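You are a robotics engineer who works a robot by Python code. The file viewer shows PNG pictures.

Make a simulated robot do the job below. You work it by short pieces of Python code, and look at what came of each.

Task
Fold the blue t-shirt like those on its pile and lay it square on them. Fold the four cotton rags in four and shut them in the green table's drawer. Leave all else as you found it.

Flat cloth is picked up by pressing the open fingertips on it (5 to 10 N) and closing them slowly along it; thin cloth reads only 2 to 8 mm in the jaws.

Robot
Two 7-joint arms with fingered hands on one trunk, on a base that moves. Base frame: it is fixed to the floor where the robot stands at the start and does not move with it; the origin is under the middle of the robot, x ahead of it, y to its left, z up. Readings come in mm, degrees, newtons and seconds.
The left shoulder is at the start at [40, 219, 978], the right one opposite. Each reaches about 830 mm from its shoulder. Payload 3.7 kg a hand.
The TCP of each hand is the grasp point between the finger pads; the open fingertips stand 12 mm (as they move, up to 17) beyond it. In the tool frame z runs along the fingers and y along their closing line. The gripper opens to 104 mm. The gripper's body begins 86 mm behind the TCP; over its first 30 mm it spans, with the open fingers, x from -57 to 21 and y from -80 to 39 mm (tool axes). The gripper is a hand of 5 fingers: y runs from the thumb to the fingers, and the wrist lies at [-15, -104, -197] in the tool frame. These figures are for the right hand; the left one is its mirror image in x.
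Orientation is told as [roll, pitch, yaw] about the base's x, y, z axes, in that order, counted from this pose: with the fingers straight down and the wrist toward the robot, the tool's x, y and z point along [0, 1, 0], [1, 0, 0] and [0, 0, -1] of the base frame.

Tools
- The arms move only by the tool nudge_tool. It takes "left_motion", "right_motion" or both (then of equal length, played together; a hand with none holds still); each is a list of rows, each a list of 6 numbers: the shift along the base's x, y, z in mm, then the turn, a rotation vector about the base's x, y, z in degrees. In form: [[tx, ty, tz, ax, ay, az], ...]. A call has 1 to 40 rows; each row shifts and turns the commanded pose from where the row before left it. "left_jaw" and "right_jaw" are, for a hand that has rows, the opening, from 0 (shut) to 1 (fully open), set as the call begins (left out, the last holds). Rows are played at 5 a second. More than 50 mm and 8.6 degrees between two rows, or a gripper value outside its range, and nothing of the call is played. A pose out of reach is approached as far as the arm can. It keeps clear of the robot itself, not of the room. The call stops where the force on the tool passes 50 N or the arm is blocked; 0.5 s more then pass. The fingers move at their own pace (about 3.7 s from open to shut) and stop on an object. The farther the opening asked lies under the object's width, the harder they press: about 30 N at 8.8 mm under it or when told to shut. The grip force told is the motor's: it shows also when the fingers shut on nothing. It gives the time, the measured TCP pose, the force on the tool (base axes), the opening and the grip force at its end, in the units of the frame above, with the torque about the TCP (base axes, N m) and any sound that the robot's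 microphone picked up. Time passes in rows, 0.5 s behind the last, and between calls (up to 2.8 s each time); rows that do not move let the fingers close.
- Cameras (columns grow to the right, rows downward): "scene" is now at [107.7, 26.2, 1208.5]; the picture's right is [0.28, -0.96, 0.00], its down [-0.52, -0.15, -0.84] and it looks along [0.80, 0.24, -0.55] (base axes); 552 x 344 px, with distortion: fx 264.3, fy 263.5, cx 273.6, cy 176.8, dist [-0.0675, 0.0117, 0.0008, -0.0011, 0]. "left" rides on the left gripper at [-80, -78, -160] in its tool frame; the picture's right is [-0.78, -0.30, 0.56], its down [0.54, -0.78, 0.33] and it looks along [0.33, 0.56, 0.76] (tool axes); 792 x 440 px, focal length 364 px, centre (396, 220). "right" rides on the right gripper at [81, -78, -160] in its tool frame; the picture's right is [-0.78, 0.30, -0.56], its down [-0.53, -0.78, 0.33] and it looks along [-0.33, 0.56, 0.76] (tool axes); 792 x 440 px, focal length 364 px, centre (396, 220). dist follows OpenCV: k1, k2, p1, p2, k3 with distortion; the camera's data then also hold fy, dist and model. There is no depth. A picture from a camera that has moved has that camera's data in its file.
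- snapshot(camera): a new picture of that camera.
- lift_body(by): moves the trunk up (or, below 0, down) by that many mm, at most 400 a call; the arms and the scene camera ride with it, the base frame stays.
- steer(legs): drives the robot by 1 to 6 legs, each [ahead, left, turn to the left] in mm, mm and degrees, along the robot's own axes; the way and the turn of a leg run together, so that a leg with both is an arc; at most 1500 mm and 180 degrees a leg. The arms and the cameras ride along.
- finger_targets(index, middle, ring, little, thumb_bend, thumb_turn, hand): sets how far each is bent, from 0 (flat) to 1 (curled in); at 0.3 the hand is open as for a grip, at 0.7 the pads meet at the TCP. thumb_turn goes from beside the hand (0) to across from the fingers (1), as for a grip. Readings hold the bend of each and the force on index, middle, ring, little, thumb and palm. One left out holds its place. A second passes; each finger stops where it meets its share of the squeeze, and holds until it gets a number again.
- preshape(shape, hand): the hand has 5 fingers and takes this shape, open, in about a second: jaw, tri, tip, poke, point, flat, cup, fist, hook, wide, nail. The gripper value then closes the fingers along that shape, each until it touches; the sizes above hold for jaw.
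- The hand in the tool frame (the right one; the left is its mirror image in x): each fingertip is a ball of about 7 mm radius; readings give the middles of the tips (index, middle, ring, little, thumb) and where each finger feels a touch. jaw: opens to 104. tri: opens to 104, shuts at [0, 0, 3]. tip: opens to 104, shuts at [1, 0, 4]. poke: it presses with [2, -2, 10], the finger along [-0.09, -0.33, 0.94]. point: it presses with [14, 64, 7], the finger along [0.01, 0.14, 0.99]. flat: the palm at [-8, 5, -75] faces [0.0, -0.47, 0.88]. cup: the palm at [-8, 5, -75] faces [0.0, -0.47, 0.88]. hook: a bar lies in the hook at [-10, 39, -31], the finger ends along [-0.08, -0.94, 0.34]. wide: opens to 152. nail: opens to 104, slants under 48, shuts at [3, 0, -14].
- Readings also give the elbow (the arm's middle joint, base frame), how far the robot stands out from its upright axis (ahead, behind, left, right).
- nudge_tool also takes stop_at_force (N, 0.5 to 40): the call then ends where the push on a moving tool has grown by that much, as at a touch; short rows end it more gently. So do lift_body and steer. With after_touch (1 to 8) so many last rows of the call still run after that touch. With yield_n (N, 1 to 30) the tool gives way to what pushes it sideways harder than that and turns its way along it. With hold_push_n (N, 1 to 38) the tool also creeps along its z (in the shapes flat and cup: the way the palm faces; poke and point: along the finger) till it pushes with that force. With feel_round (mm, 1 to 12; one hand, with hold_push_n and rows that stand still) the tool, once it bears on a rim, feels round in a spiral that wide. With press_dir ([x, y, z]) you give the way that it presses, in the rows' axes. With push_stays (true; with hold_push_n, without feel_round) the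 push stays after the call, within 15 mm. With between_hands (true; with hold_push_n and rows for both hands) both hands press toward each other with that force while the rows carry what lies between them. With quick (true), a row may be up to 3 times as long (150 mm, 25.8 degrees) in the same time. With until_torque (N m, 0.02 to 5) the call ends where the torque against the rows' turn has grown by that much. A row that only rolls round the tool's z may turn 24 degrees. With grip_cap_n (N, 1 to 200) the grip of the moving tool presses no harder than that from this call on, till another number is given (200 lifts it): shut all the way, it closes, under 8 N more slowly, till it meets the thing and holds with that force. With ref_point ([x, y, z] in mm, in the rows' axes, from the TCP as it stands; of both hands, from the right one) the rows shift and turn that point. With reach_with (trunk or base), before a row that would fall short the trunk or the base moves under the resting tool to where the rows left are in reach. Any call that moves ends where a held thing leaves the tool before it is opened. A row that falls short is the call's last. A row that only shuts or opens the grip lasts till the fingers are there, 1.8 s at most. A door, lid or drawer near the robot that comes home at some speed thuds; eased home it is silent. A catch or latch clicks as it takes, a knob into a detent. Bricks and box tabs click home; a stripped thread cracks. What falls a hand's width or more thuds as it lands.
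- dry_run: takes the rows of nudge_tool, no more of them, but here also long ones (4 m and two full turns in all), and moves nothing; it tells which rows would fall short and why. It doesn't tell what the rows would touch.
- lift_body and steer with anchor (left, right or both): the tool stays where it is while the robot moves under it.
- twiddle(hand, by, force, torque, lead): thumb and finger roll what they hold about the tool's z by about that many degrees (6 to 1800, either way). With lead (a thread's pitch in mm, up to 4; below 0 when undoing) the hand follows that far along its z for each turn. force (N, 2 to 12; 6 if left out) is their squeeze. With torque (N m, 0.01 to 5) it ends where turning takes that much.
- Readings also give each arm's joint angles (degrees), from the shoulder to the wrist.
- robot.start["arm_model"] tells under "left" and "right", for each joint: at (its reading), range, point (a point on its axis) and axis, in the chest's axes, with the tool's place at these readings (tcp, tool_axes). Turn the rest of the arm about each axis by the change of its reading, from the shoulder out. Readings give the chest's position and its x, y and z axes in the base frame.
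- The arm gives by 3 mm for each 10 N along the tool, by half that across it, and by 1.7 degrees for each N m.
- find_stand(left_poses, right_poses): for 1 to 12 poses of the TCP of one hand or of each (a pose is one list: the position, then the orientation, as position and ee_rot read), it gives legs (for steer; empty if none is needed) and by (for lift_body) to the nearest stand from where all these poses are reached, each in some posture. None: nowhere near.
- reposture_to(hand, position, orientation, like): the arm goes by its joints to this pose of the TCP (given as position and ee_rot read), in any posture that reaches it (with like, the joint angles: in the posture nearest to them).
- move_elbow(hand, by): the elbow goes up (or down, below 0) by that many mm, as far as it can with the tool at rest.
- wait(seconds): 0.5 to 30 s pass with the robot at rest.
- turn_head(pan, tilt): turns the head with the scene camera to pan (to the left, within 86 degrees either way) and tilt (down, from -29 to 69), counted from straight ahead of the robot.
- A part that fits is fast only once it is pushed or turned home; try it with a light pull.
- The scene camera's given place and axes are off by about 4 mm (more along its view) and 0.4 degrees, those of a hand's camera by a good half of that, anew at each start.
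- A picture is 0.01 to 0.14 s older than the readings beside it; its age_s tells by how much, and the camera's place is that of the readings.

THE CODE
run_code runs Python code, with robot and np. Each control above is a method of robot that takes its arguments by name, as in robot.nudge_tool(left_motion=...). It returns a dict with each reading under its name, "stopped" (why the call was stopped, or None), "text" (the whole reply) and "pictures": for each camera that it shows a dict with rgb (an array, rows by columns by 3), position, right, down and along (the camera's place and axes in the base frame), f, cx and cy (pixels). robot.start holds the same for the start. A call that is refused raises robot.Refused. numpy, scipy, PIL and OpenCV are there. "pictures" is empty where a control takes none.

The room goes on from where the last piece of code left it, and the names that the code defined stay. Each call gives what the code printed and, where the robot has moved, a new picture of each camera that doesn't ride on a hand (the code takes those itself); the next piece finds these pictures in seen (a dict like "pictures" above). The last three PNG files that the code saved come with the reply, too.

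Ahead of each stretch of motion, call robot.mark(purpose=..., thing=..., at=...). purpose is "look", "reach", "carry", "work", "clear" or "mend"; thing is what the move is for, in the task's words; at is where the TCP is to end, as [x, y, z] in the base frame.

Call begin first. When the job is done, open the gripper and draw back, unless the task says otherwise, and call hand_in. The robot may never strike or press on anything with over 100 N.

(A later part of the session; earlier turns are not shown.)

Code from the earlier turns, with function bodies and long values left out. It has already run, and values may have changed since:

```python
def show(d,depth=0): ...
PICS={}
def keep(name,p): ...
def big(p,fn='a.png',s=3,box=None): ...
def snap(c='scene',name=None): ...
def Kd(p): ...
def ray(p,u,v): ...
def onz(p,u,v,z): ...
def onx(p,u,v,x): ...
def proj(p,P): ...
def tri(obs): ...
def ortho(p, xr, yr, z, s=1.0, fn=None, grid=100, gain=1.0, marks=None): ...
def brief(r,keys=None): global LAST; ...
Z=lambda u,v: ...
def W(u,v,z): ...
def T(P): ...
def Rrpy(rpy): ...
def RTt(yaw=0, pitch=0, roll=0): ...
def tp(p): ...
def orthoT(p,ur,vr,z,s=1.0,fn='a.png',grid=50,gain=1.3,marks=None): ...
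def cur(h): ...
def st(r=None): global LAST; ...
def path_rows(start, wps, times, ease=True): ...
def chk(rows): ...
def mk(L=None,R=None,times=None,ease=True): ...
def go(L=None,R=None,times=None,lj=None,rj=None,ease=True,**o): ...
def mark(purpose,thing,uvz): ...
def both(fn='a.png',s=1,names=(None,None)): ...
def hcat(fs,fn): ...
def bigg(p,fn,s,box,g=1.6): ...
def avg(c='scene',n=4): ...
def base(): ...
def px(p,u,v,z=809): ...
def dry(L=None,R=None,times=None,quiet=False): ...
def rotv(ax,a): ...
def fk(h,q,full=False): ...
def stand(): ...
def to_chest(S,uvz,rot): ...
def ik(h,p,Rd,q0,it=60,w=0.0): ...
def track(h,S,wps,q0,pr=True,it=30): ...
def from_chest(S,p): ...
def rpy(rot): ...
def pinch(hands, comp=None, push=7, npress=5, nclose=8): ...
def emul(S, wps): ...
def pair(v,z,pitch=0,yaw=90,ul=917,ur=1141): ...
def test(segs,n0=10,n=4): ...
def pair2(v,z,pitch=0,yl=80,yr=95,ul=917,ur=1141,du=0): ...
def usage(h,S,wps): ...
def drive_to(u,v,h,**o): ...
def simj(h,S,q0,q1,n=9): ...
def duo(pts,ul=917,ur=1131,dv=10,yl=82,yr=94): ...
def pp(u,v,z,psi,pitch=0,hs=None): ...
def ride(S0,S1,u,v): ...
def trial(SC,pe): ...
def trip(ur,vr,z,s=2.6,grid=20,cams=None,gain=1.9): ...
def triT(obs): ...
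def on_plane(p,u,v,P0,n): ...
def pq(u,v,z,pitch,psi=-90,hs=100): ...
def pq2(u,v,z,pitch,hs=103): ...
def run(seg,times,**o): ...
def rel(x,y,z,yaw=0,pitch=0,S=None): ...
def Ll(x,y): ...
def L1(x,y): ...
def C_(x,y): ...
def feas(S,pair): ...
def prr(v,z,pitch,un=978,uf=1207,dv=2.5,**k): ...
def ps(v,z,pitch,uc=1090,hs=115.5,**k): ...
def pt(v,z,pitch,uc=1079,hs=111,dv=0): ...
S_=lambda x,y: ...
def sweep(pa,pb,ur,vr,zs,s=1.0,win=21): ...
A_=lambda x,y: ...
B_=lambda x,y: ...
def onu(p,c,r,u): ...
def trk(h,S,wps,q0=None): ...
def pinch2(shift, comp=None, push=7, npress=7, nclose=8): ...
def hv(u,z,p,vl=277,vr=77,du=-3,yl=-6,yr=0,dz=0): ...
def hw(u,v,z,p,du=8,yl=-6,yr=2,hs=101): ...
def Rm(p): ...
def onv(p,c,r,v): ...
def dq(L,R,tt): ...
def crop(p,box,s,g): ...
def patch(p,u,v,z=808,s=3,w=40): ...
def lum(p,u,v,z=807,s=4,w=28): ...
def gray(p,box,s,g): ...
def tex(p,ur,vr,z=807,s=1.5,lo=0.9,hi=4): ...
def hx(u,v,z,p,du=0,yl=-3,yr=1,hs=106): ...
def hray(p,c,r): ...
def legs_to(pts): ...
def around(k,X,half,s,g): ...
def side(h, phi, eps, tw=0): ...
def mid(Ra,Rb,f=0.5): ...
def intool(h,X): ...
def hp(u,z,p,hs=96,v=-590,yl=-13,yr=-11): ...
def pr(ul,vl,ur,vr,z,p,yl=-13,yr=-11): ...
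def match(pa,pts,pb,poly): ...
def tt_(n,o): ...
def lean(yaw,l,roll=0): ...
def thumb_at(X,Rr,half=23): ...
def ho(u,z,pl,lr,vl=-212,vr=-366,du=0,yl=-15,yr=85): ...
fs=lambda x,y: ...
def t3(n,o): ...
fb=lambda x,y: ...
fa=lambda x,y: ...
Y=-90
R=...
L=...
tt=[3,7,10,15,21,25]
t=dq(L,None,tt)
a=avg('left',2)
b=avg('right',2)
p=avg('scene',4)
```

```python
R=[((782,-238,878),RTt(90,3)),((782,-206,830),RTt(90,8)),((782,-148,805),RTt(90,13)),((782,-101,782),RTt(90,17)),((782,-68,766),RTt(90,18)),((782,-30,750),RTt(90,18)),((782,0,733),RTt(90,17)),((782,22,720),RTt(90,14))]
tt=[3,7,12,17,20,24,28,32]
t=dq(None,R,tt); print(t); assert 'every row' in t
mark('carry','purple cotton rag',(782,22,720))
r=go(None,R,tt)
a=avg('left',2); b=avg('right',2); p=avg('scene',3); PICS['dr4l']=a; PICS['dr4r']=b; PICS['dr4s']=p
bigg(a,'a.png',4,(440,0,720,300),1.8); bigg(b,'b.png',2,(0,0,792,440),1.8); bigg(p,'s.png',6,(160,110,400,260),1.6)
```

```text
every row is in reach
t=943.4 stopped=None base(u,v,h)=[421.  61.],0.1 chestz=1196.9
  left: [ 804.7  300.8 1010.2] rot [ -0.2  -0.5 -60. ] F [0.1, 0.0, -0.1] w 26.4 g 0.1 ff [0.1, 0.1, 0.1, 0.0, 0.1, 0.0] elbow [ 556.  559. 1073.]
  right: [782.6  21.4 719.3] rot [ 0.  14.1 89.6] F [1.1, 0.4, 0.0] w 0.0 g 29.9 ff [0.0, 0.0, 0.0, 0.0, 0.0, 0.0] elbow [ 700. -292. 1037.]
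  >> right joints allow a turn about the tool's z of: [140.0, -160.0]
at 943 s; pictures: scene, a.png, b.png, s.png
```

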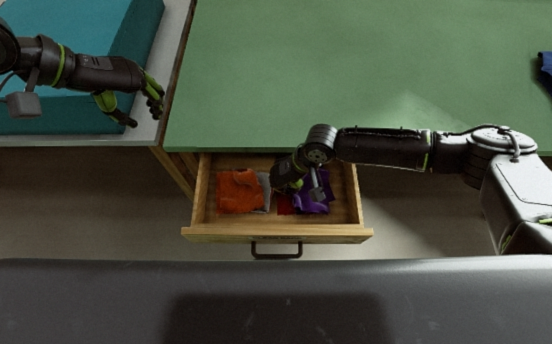

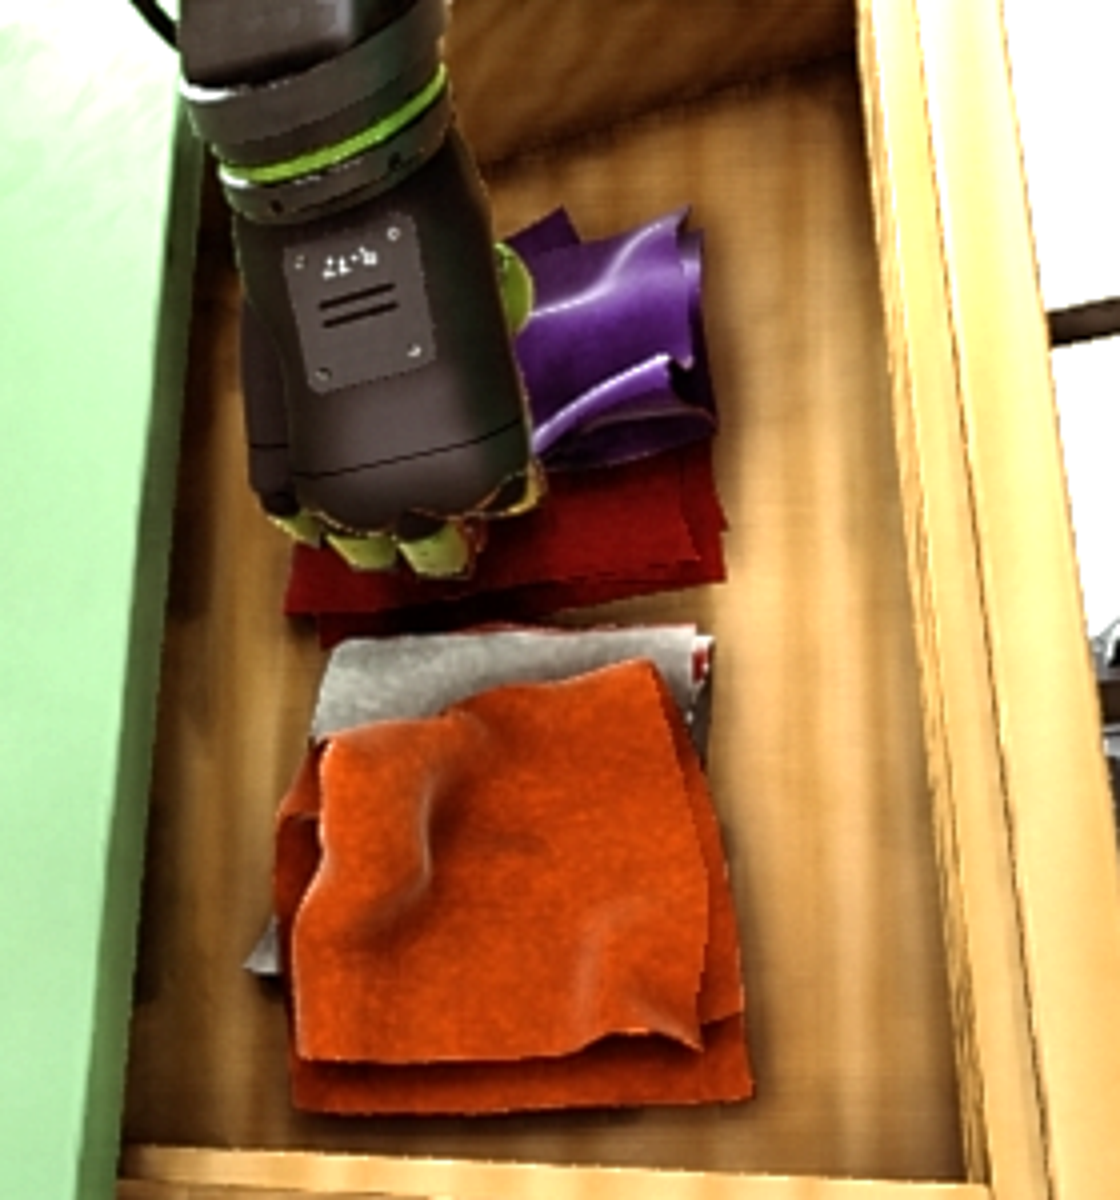

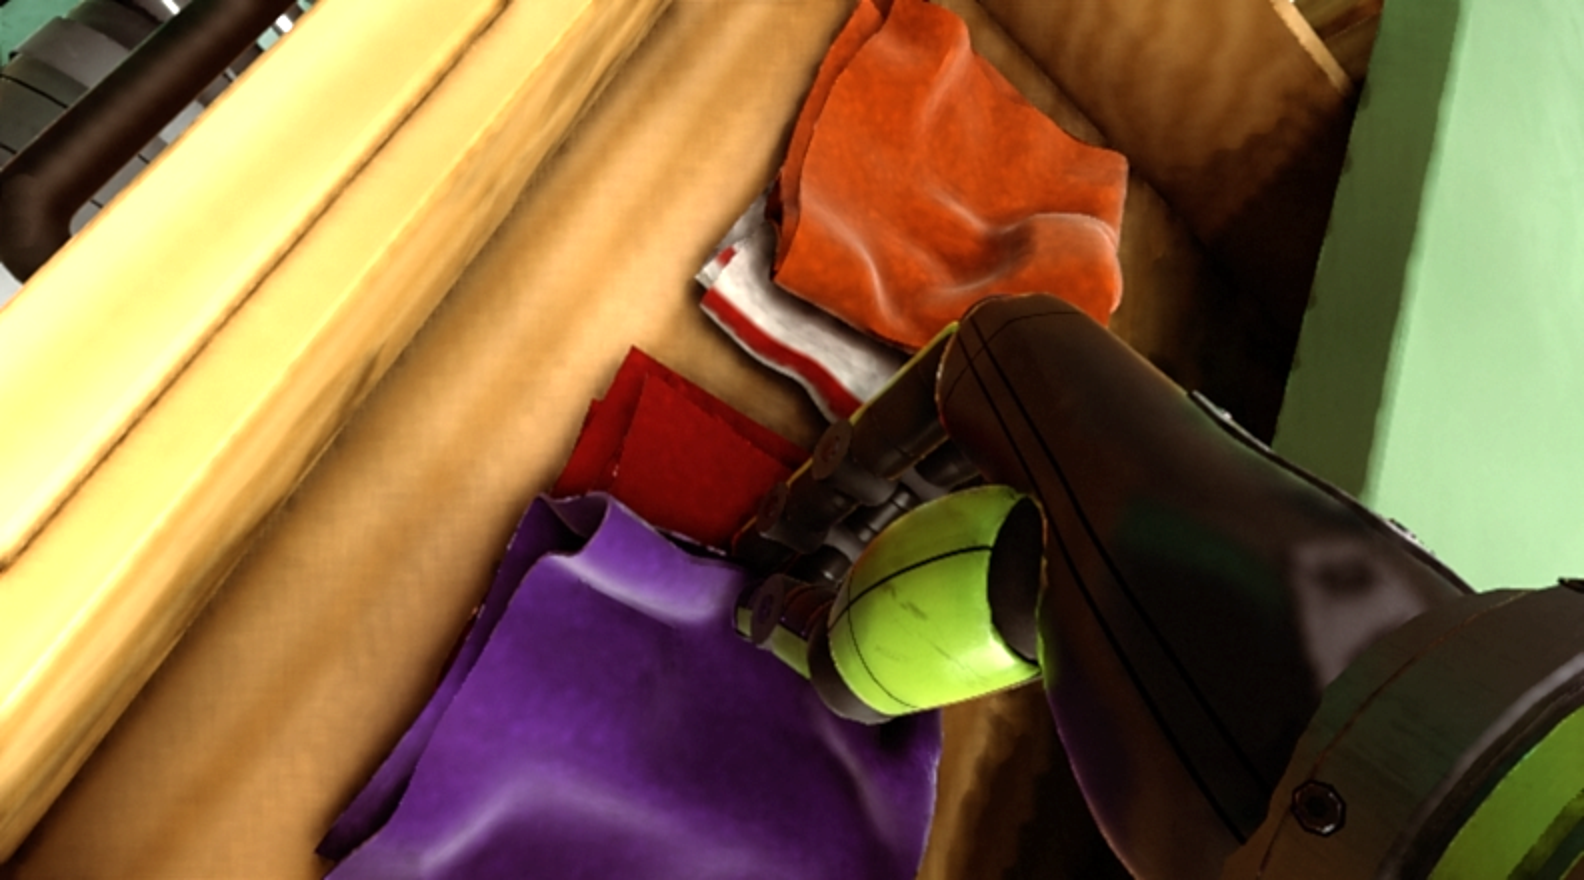

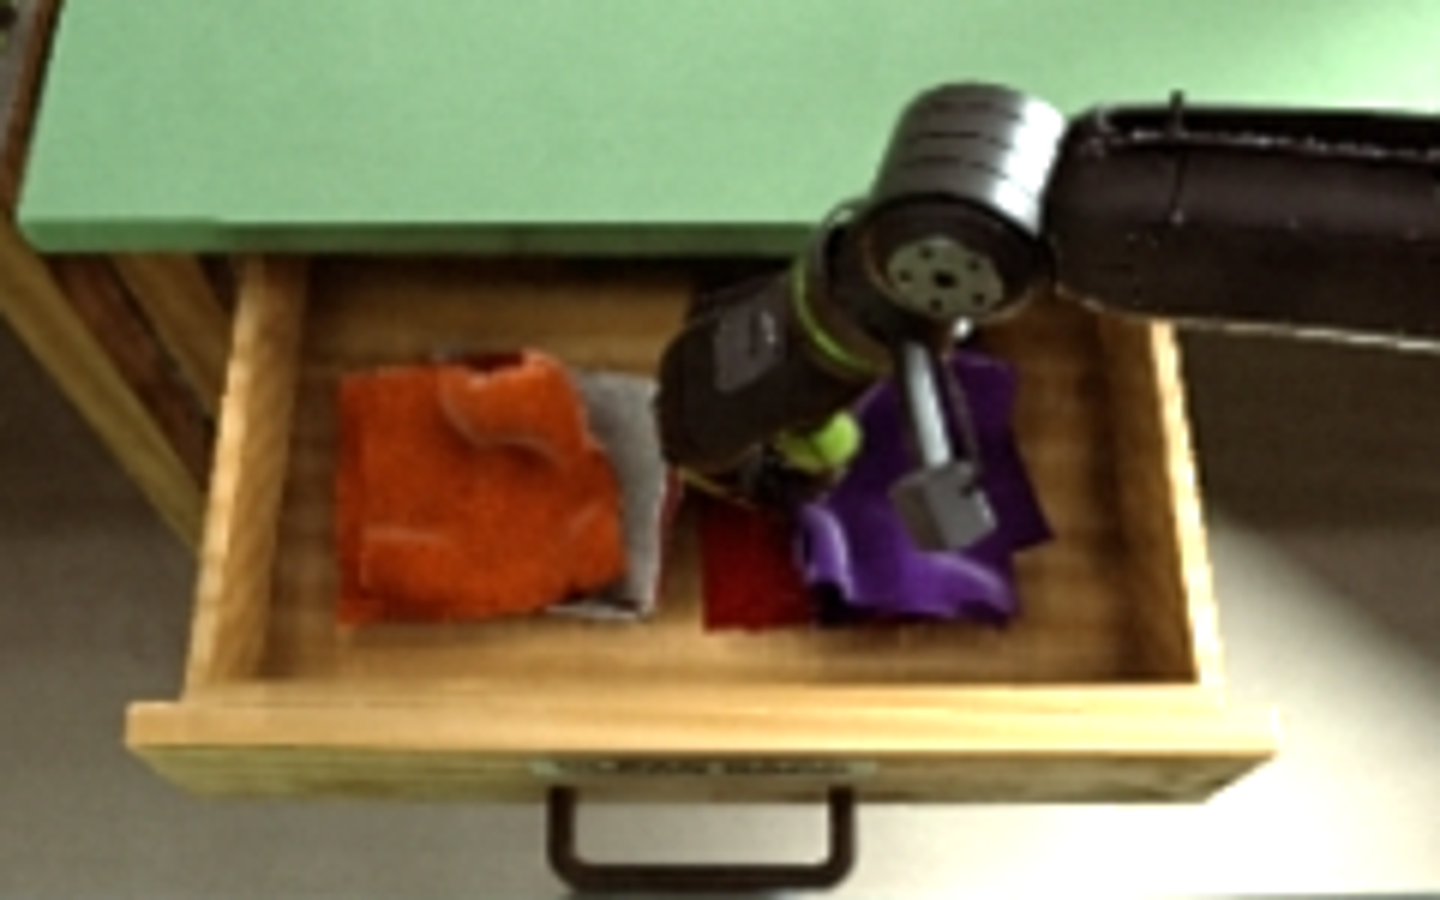

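```python
a=avg('left',4); p=avg('scene',8)
fa=lambda x,y:(440+x/4,y/4); fs=lambda x,y:(160+x/6,110+y/6); fb=lambda x,y:(x/2,y/2)
t3('lower sticking',[(a,*fa(563,208)),(p,*fs(1055,540))])
t3('upper top corner',[(a,*fa(690,207)),(p,*fs(1010,608))])
t3('upper 2nd corner',[(a,*fa(700,232)),(p,*fs(1008,628)),(b,*fb(318,850))])
bigg(a,'a.png',12,(540,35,640,130),2.2); bigg(p,'s.png',16,(270,155,350,225),2.2)
orthoT(p,(690,900),(-160,100),705,4,'b.png',grid=20,gain=2.2)
```

```text
lower sticking [ 760. -104.  706.] [[-3.1, -0.7], [-0.5, 1.5]]
upper top corner [721. -77. 719.] [[-4.5, -1.1], [-0.8, 2.0]]
upper 2nd corner [719. -78. 703.] [[-3.9, -0.1], [-1.3, 1.3], [-7.5, 5.6]]
at 943 s; pictures: a.png, s.png, b.png
```

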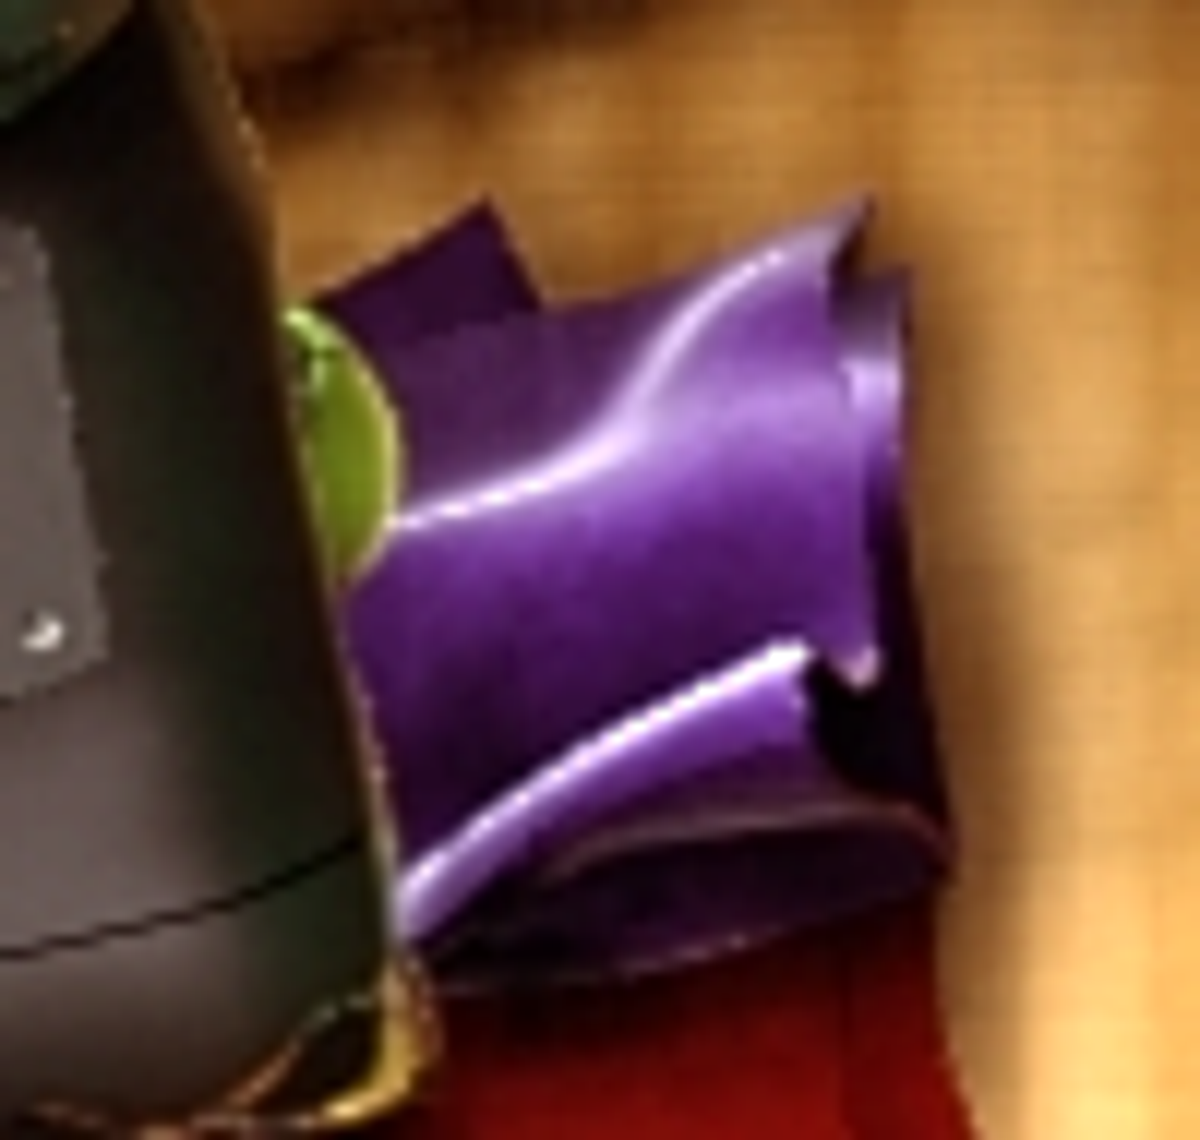

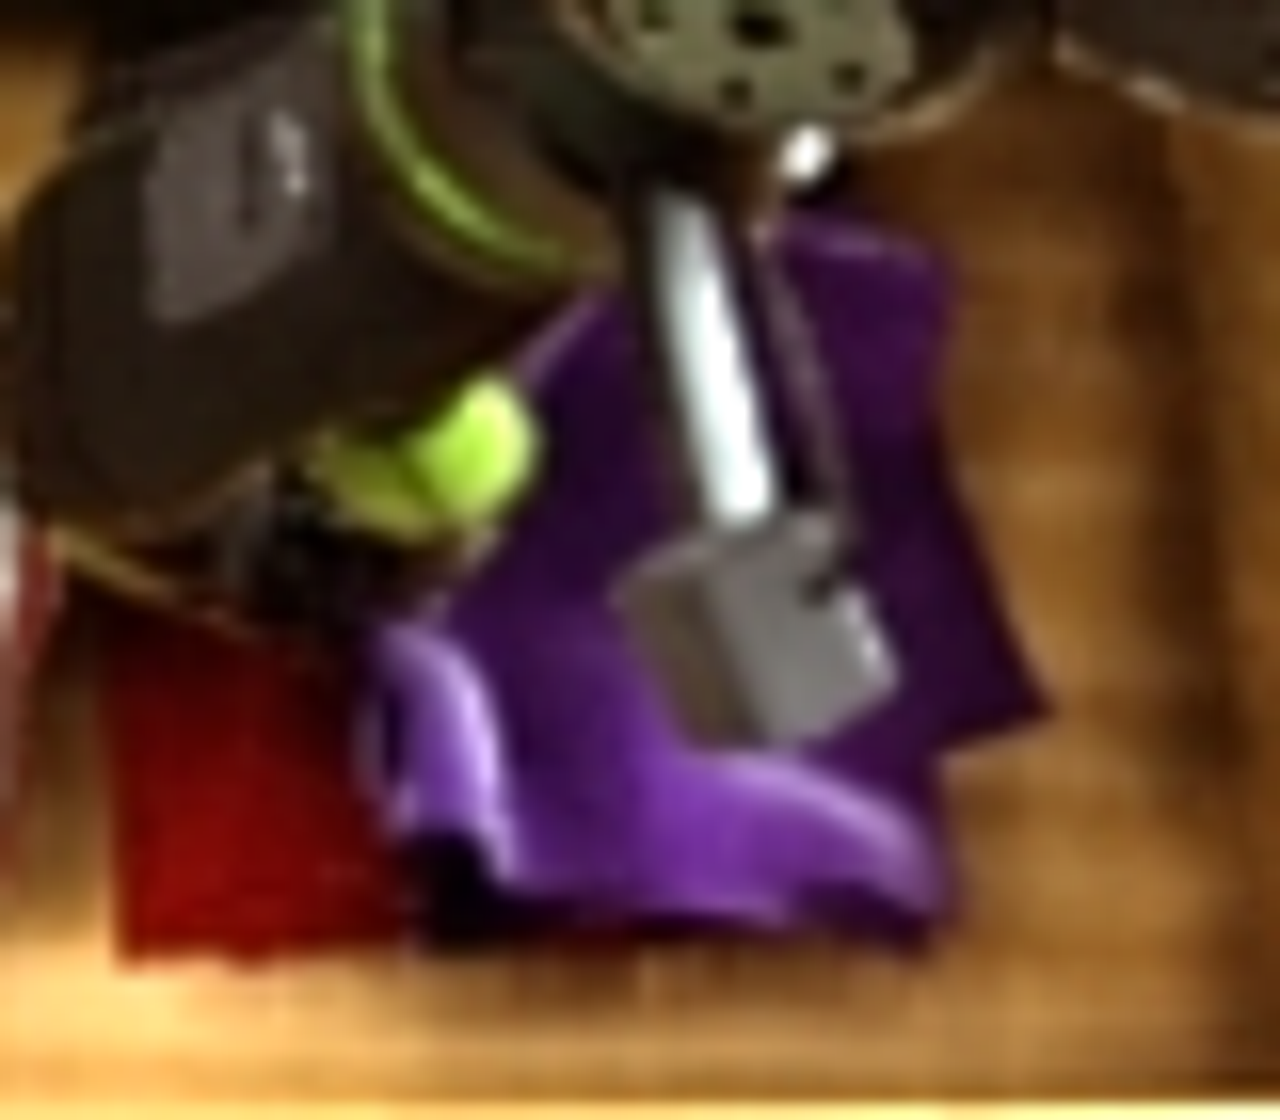

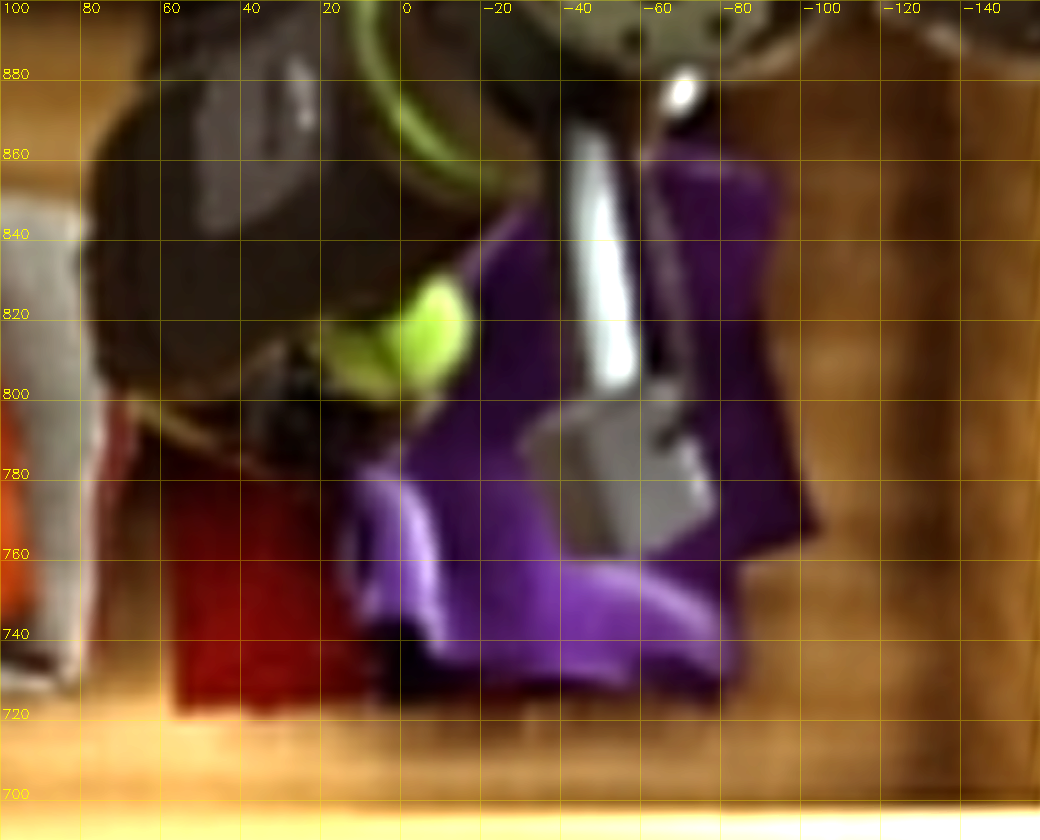

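```python
R=[((782,31,719),RTt(90,10)),((782,43,722),RTt(90,7)),((782,47,750),RTt(90,5)),((784,20,840),RTt(90,2)),((786,-90,920),RTt(80,0))]
tt=[3,7,10,15,20]
t=dq(None,R,tt); print(t); assert 'every row' in t
mark('clear','purple cotton rag',(786,-90,920))
r=go(None,R,tt,rj=0.25)
a=avg('left',4); b=avg('right',3); p=avg('scene',6); PICS['dr5l']=a; PICS['dr5r']=b; PICS['dr5s']=p
bigg(a,'a.png',5,(460,20,680,300),2.0); bigg(b,'b.png',2,(0,0,792,440),2.0); bigg(p,'s.png',8,(190,140,370,240),1.9)
```

```text
every row is in reach
t=948.0 stopped=None base(u,v,h)=[421.  61.],0.1 chestz=1197.4
  left: [ 805.2  300.2 1010.1] rot [ -0.2  -0.4 -60. ] F [-0.1, 0.0, -0.7] w 26.4 g 0.0 ff [0.0, 0.0, 0.0, 0.1, 0.1, 0.1] elbow [ 557.  558. 1073.]
  right: [786.3 -90.9 920.7] rot [-0.  -0.1 80.2] F [0.8, 0.8, 0.0] w 27.2 g 0.0 ff [0.0, 0.0, 0.1, 0.1, 0.0, 0.1] elbow [ 608. -433. 1143.]
  >> right joints allow a turn about the tool's z of: [150.0, -180.0]
at 948 s; pictures: scene, a.png, b.png, s.png
```

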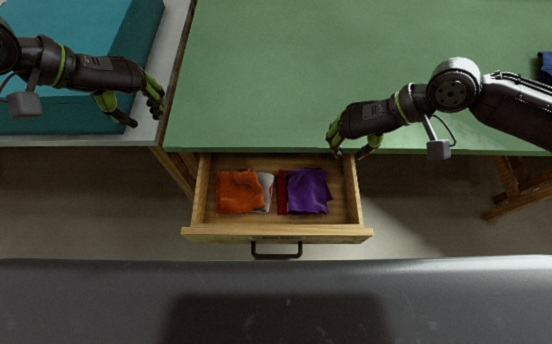

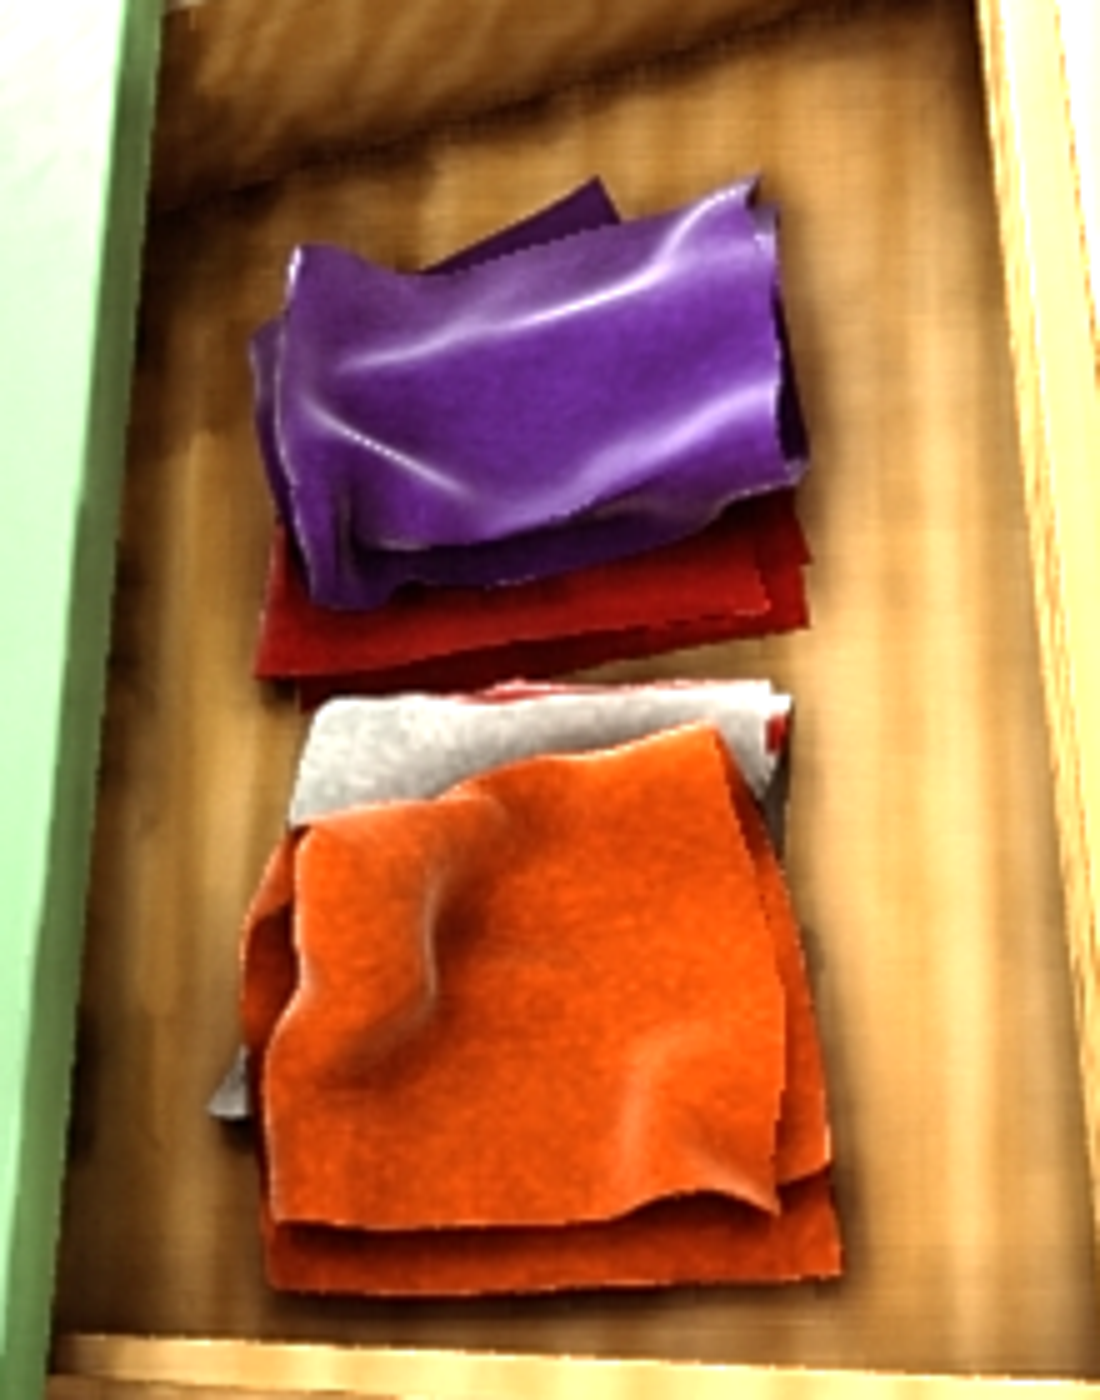

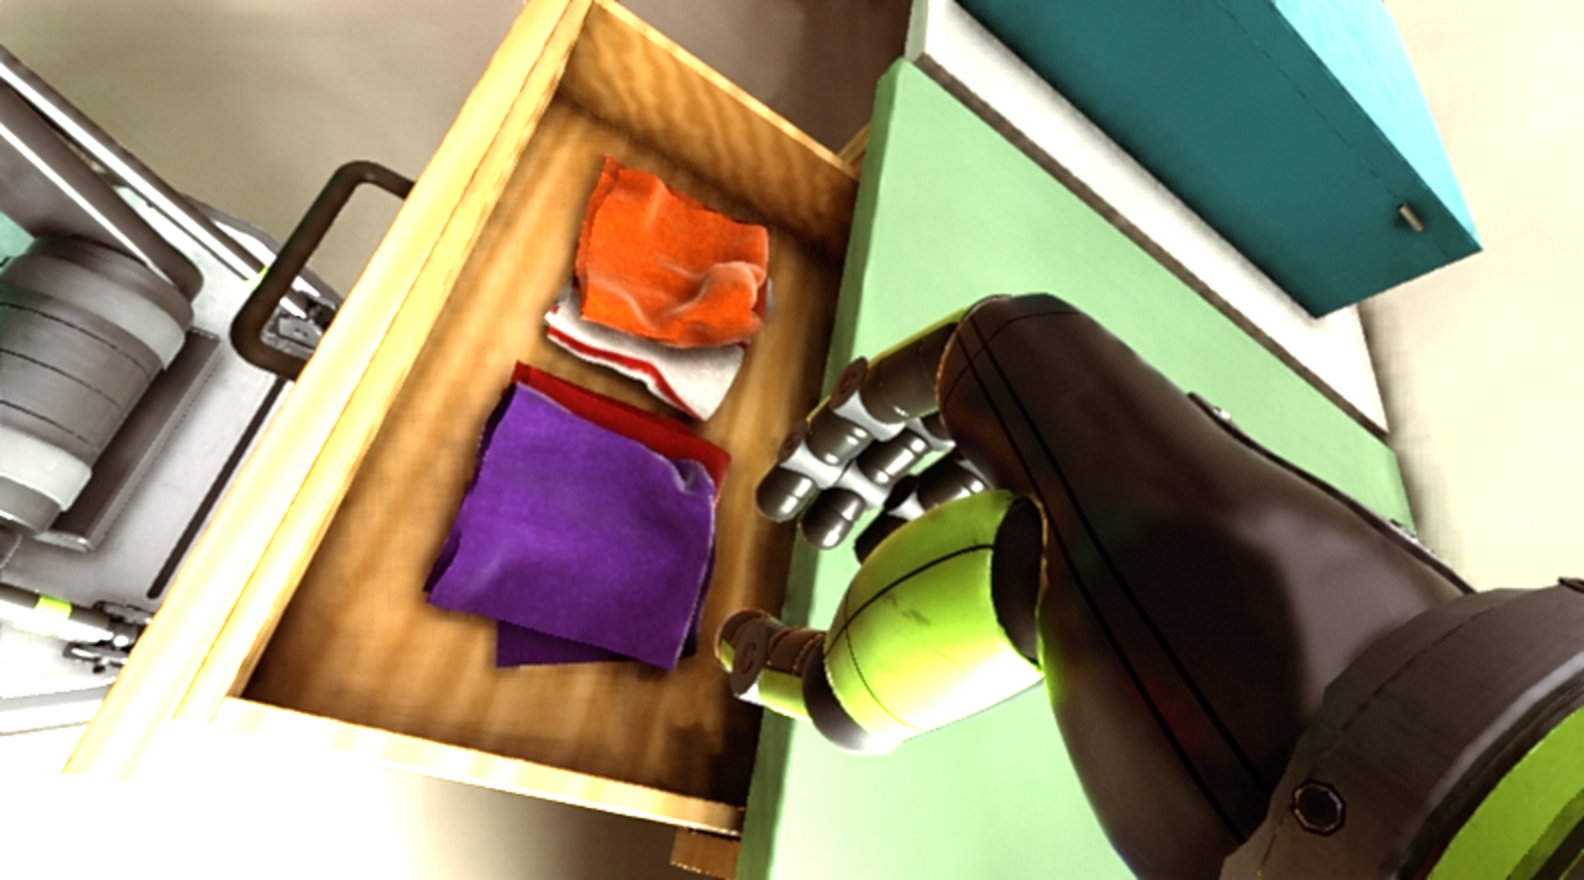

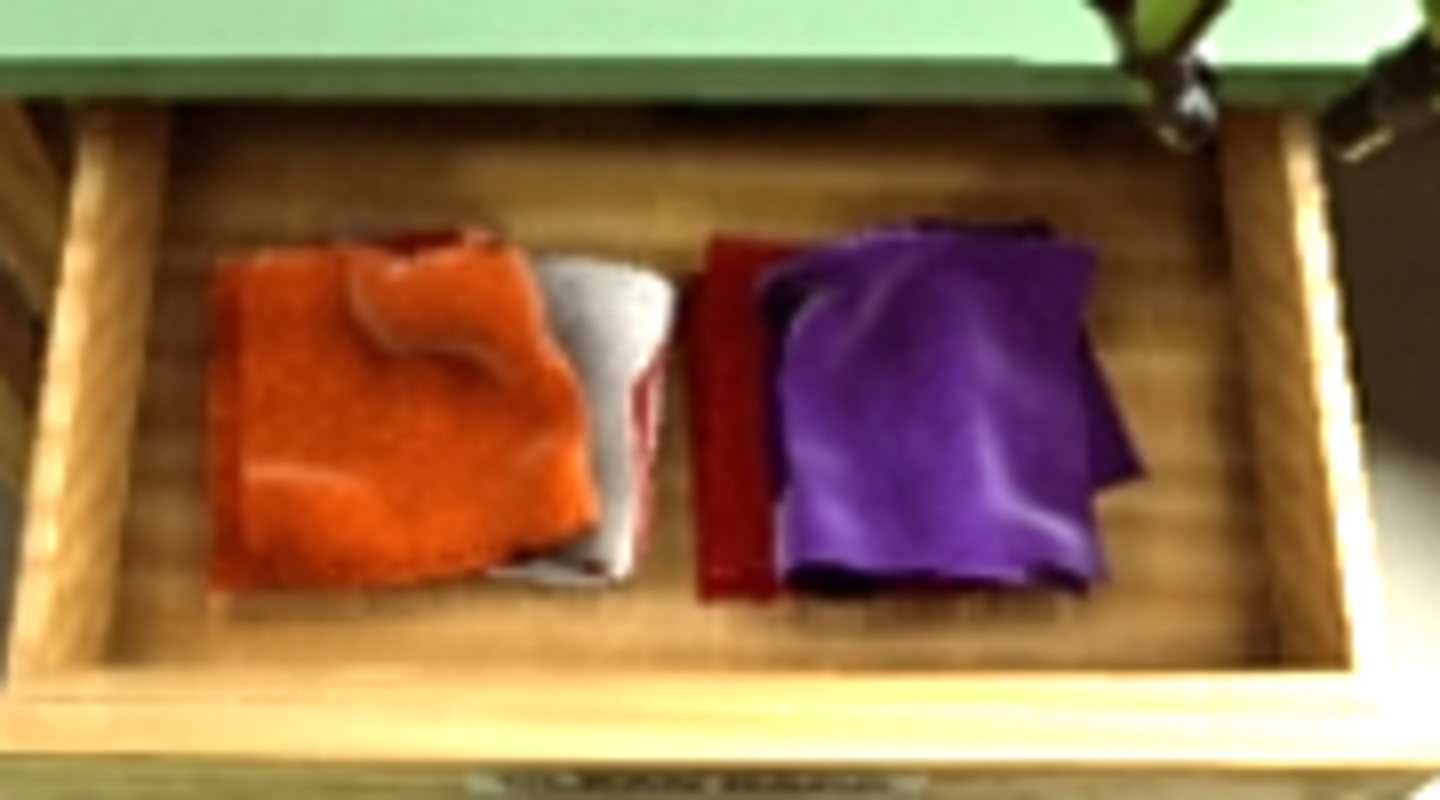

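```python
b=avg('right',8); PICS['dr5r']=b
bigg(b,'b.png',8,(200,170,380,345),2.4)
trip((690,890),(-130,260),710,s=3.4,cams=[b],gain=2.2)
fa=lambda x,y:(460+x/5,20+y/5); fs=lambda x,y:(190+x/8,140+y/8); fb=lambda x,y:(x/2,y/2)
t3('stick',[(a,*fa(597,177)),(p,*fs(1148,476)),(b,*fb(497,667))])
t3('top corner',[(a,*fa(760,176)),(p,*fs(1108,578)),(b,*fb(429,601))])
t3('2nd corner',[(a,*fa(775,208)),(p,*fs(1088,597)),(b,*fb(425,588))])
t3('upper far end',[(a,*fa(297,246)),(p,*fs(1098,245)),(b,*fb(673,669))])
t3('lower far end',[(p,*fs(1050,225)),(b,*fb(697,652))])
t3('fold near top',[(a,*fa(785,478)),(p,*fs(783,560)),(b,*fb(520,382))])
t3('fold far',[(a,*fa(318,600)),(p,*fs(762,275))])
t3('orange bump',[(a,*fa(300,990)),(p,*fs(395,268)),(b,*fb(757,275))])
t3('orange fold near',[(a,*fa(715,725)),(p,*fs(597,522)),(b,*fb(583,316))])
t3('orange top corner',[(a,*fa(780,1215)),(b,*fb(622,170))])
t3('orange low corner',[(a,*fa(842,1275)),(p,*fs(212,592)),(b,*fb(608,157))])
```

```text
stick [764. -99. 705.] [[-4.5, -0.0], [-0.3, 0.8], [-4.0, -1.0]]
top corner [724. -80. 709.] [[-5.7, -0.3], [-0.7, 1.2], [-4.2, -0.8]]
2nd corner [721. -74. 702.] [[-5.0, -0.4], [-0.9, 0.8], [-4.6, -0.3]]
upper far end [840. -84. 732.] [[-3.6, -0.6], [-0.4, 0.6], [-3.5, -0.7]]
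lower far end [857. -70. 723.] [[-0.1, -0.7], [-1.9, -0.1]]
fold near top [723.  30. 731.] [[-6.6, -1.2], [-1.1, 1.4], [-3.3, -0.7]]
fold far [833.  33. 719.] [[-2.2, -0.6], [-0.3, 1.1]]
orange bump [827. 160. 746.] [[-2.7, -1.4], [-0.9, -0.6], [-3.9, -0.2]]
orange fold near [740.  91. 721.] [[-5.9, -1.0], [-0.7, 0.9], [-3.5, -1.1]]
orange top corner [731. 212. 716.] [[-4.1, -0.2], [-2.8, -1.6]]
orange low corner [721. 221. 709.] [[-4.8, -2.5], [-1.4, 0.3], [-2.9, -0.3]]
at 948 s; pictures: b.png, a.png
```

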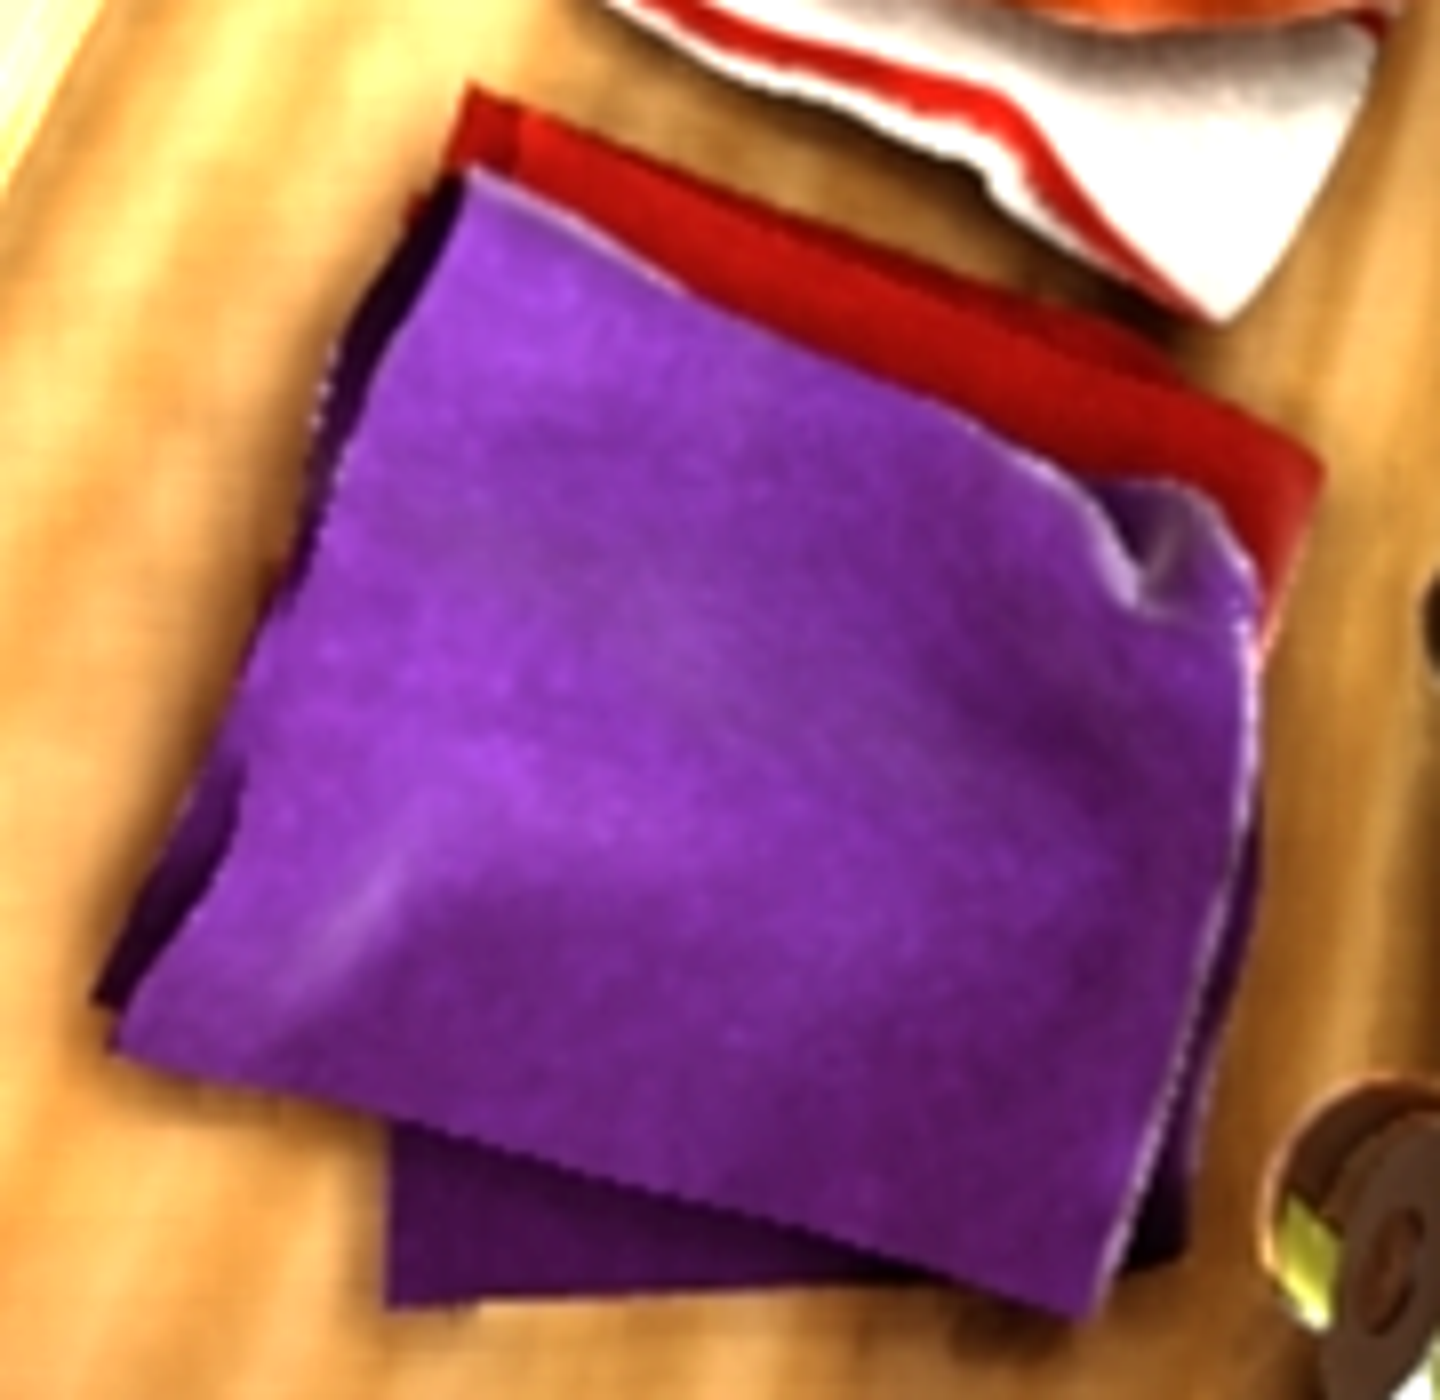

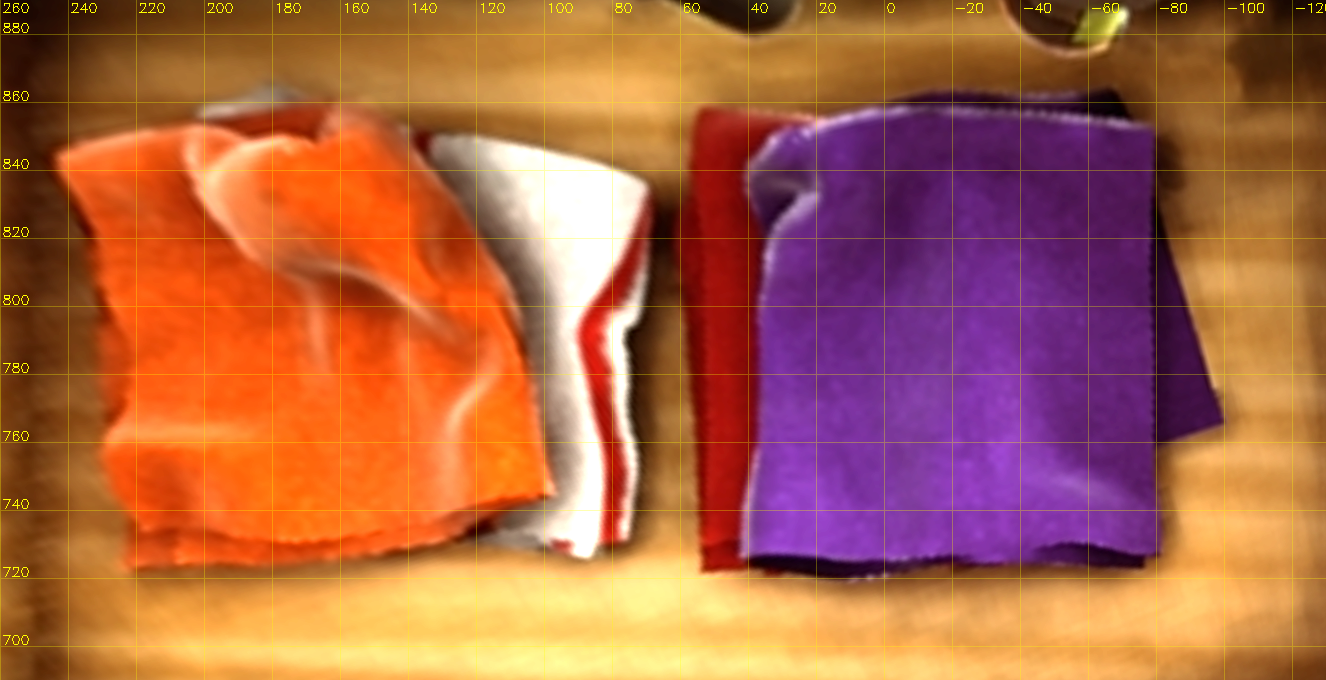

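```python
RP=RTt(-18,-12)
L=[((808,200,870),RTt(-32,-8)),((816,156,790),RP),((818,152,760),RP)]
R=[((770,-200,930),RTt(55,-3)),((745,-290,925),RTt(30,-8)),((735,-320,920),RTt(20,-10))]
tt=[7,12,15]
t=dq(L+[((818,152,712),RP)],R+R[-1:],tt+[20]); print(t); assert 'every row' in t
mark('mend','orange cotton rag',(818,152,714))
r=go(L,R,tt,lj=0.0,rj=0.0)
r=go([((818,152,708),RP)],None,[10],stop_at_force=5,ease=False)
a=avg('left',2); bigg(a,'a.png',2,(0,0,792,440),2.0)
```

```text
every row is in reach
t=952.2 stopped=None base(u,v,h)=[421.  61.],0.1 chestz=1197.4
  left: [818.4 152.3 760.1] rot [  0.2 -11.9 -18.3] F [-0.1, 0.2, -0.3] w 0.0 g 2.5 ff [0.0, 0.0, 0.0, 0.0, 0.0, 0.0] elbow [467. 404. 904.]
  right: [ 734.2 -319.3  919.3] rot [  0.1 -10.   19.8] F [0.2, 0.8, 0.1] w 0.0 g 3.6 ff [0.0, 0.0, 0.0, 0.0, 0.1, 0.0] elbow [ 367. -456. 1242.]
  >> left joints allow a turn about the tool's z of: [280.0, -50.0]
  >> right joints allow a turn about the tool's z of: [0.0, 0.0]
t=954.8 stopped=None base(u,v,h)=[421.  61.],0.1 chestz=1197.4
  left: [817.6 151.7 710.4] rot [  0.2 -12.1 -17.8] F [-0.6, 0.5, 3.4] w 0.0 g 29.5 ff [0.1, 0.1, 0.0, 0.0, 0.1, 0.1] elbow [456. 393. 900.]
  right: [ 734.1 -319.5  919.9] rot [  0.1 -10.1  19.8] F [0.3, 0.8, 0.0] w 0.0 g 3.1 ff [0.1, 0.0, 0.0, 0.1, 0.0, 0.1] elbow [ 367. -456. 1242.]
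  >> left joints allow a turn about the tool's z of: [280.0, -40.0]
at 955 s; pictures: scene, a.png
```

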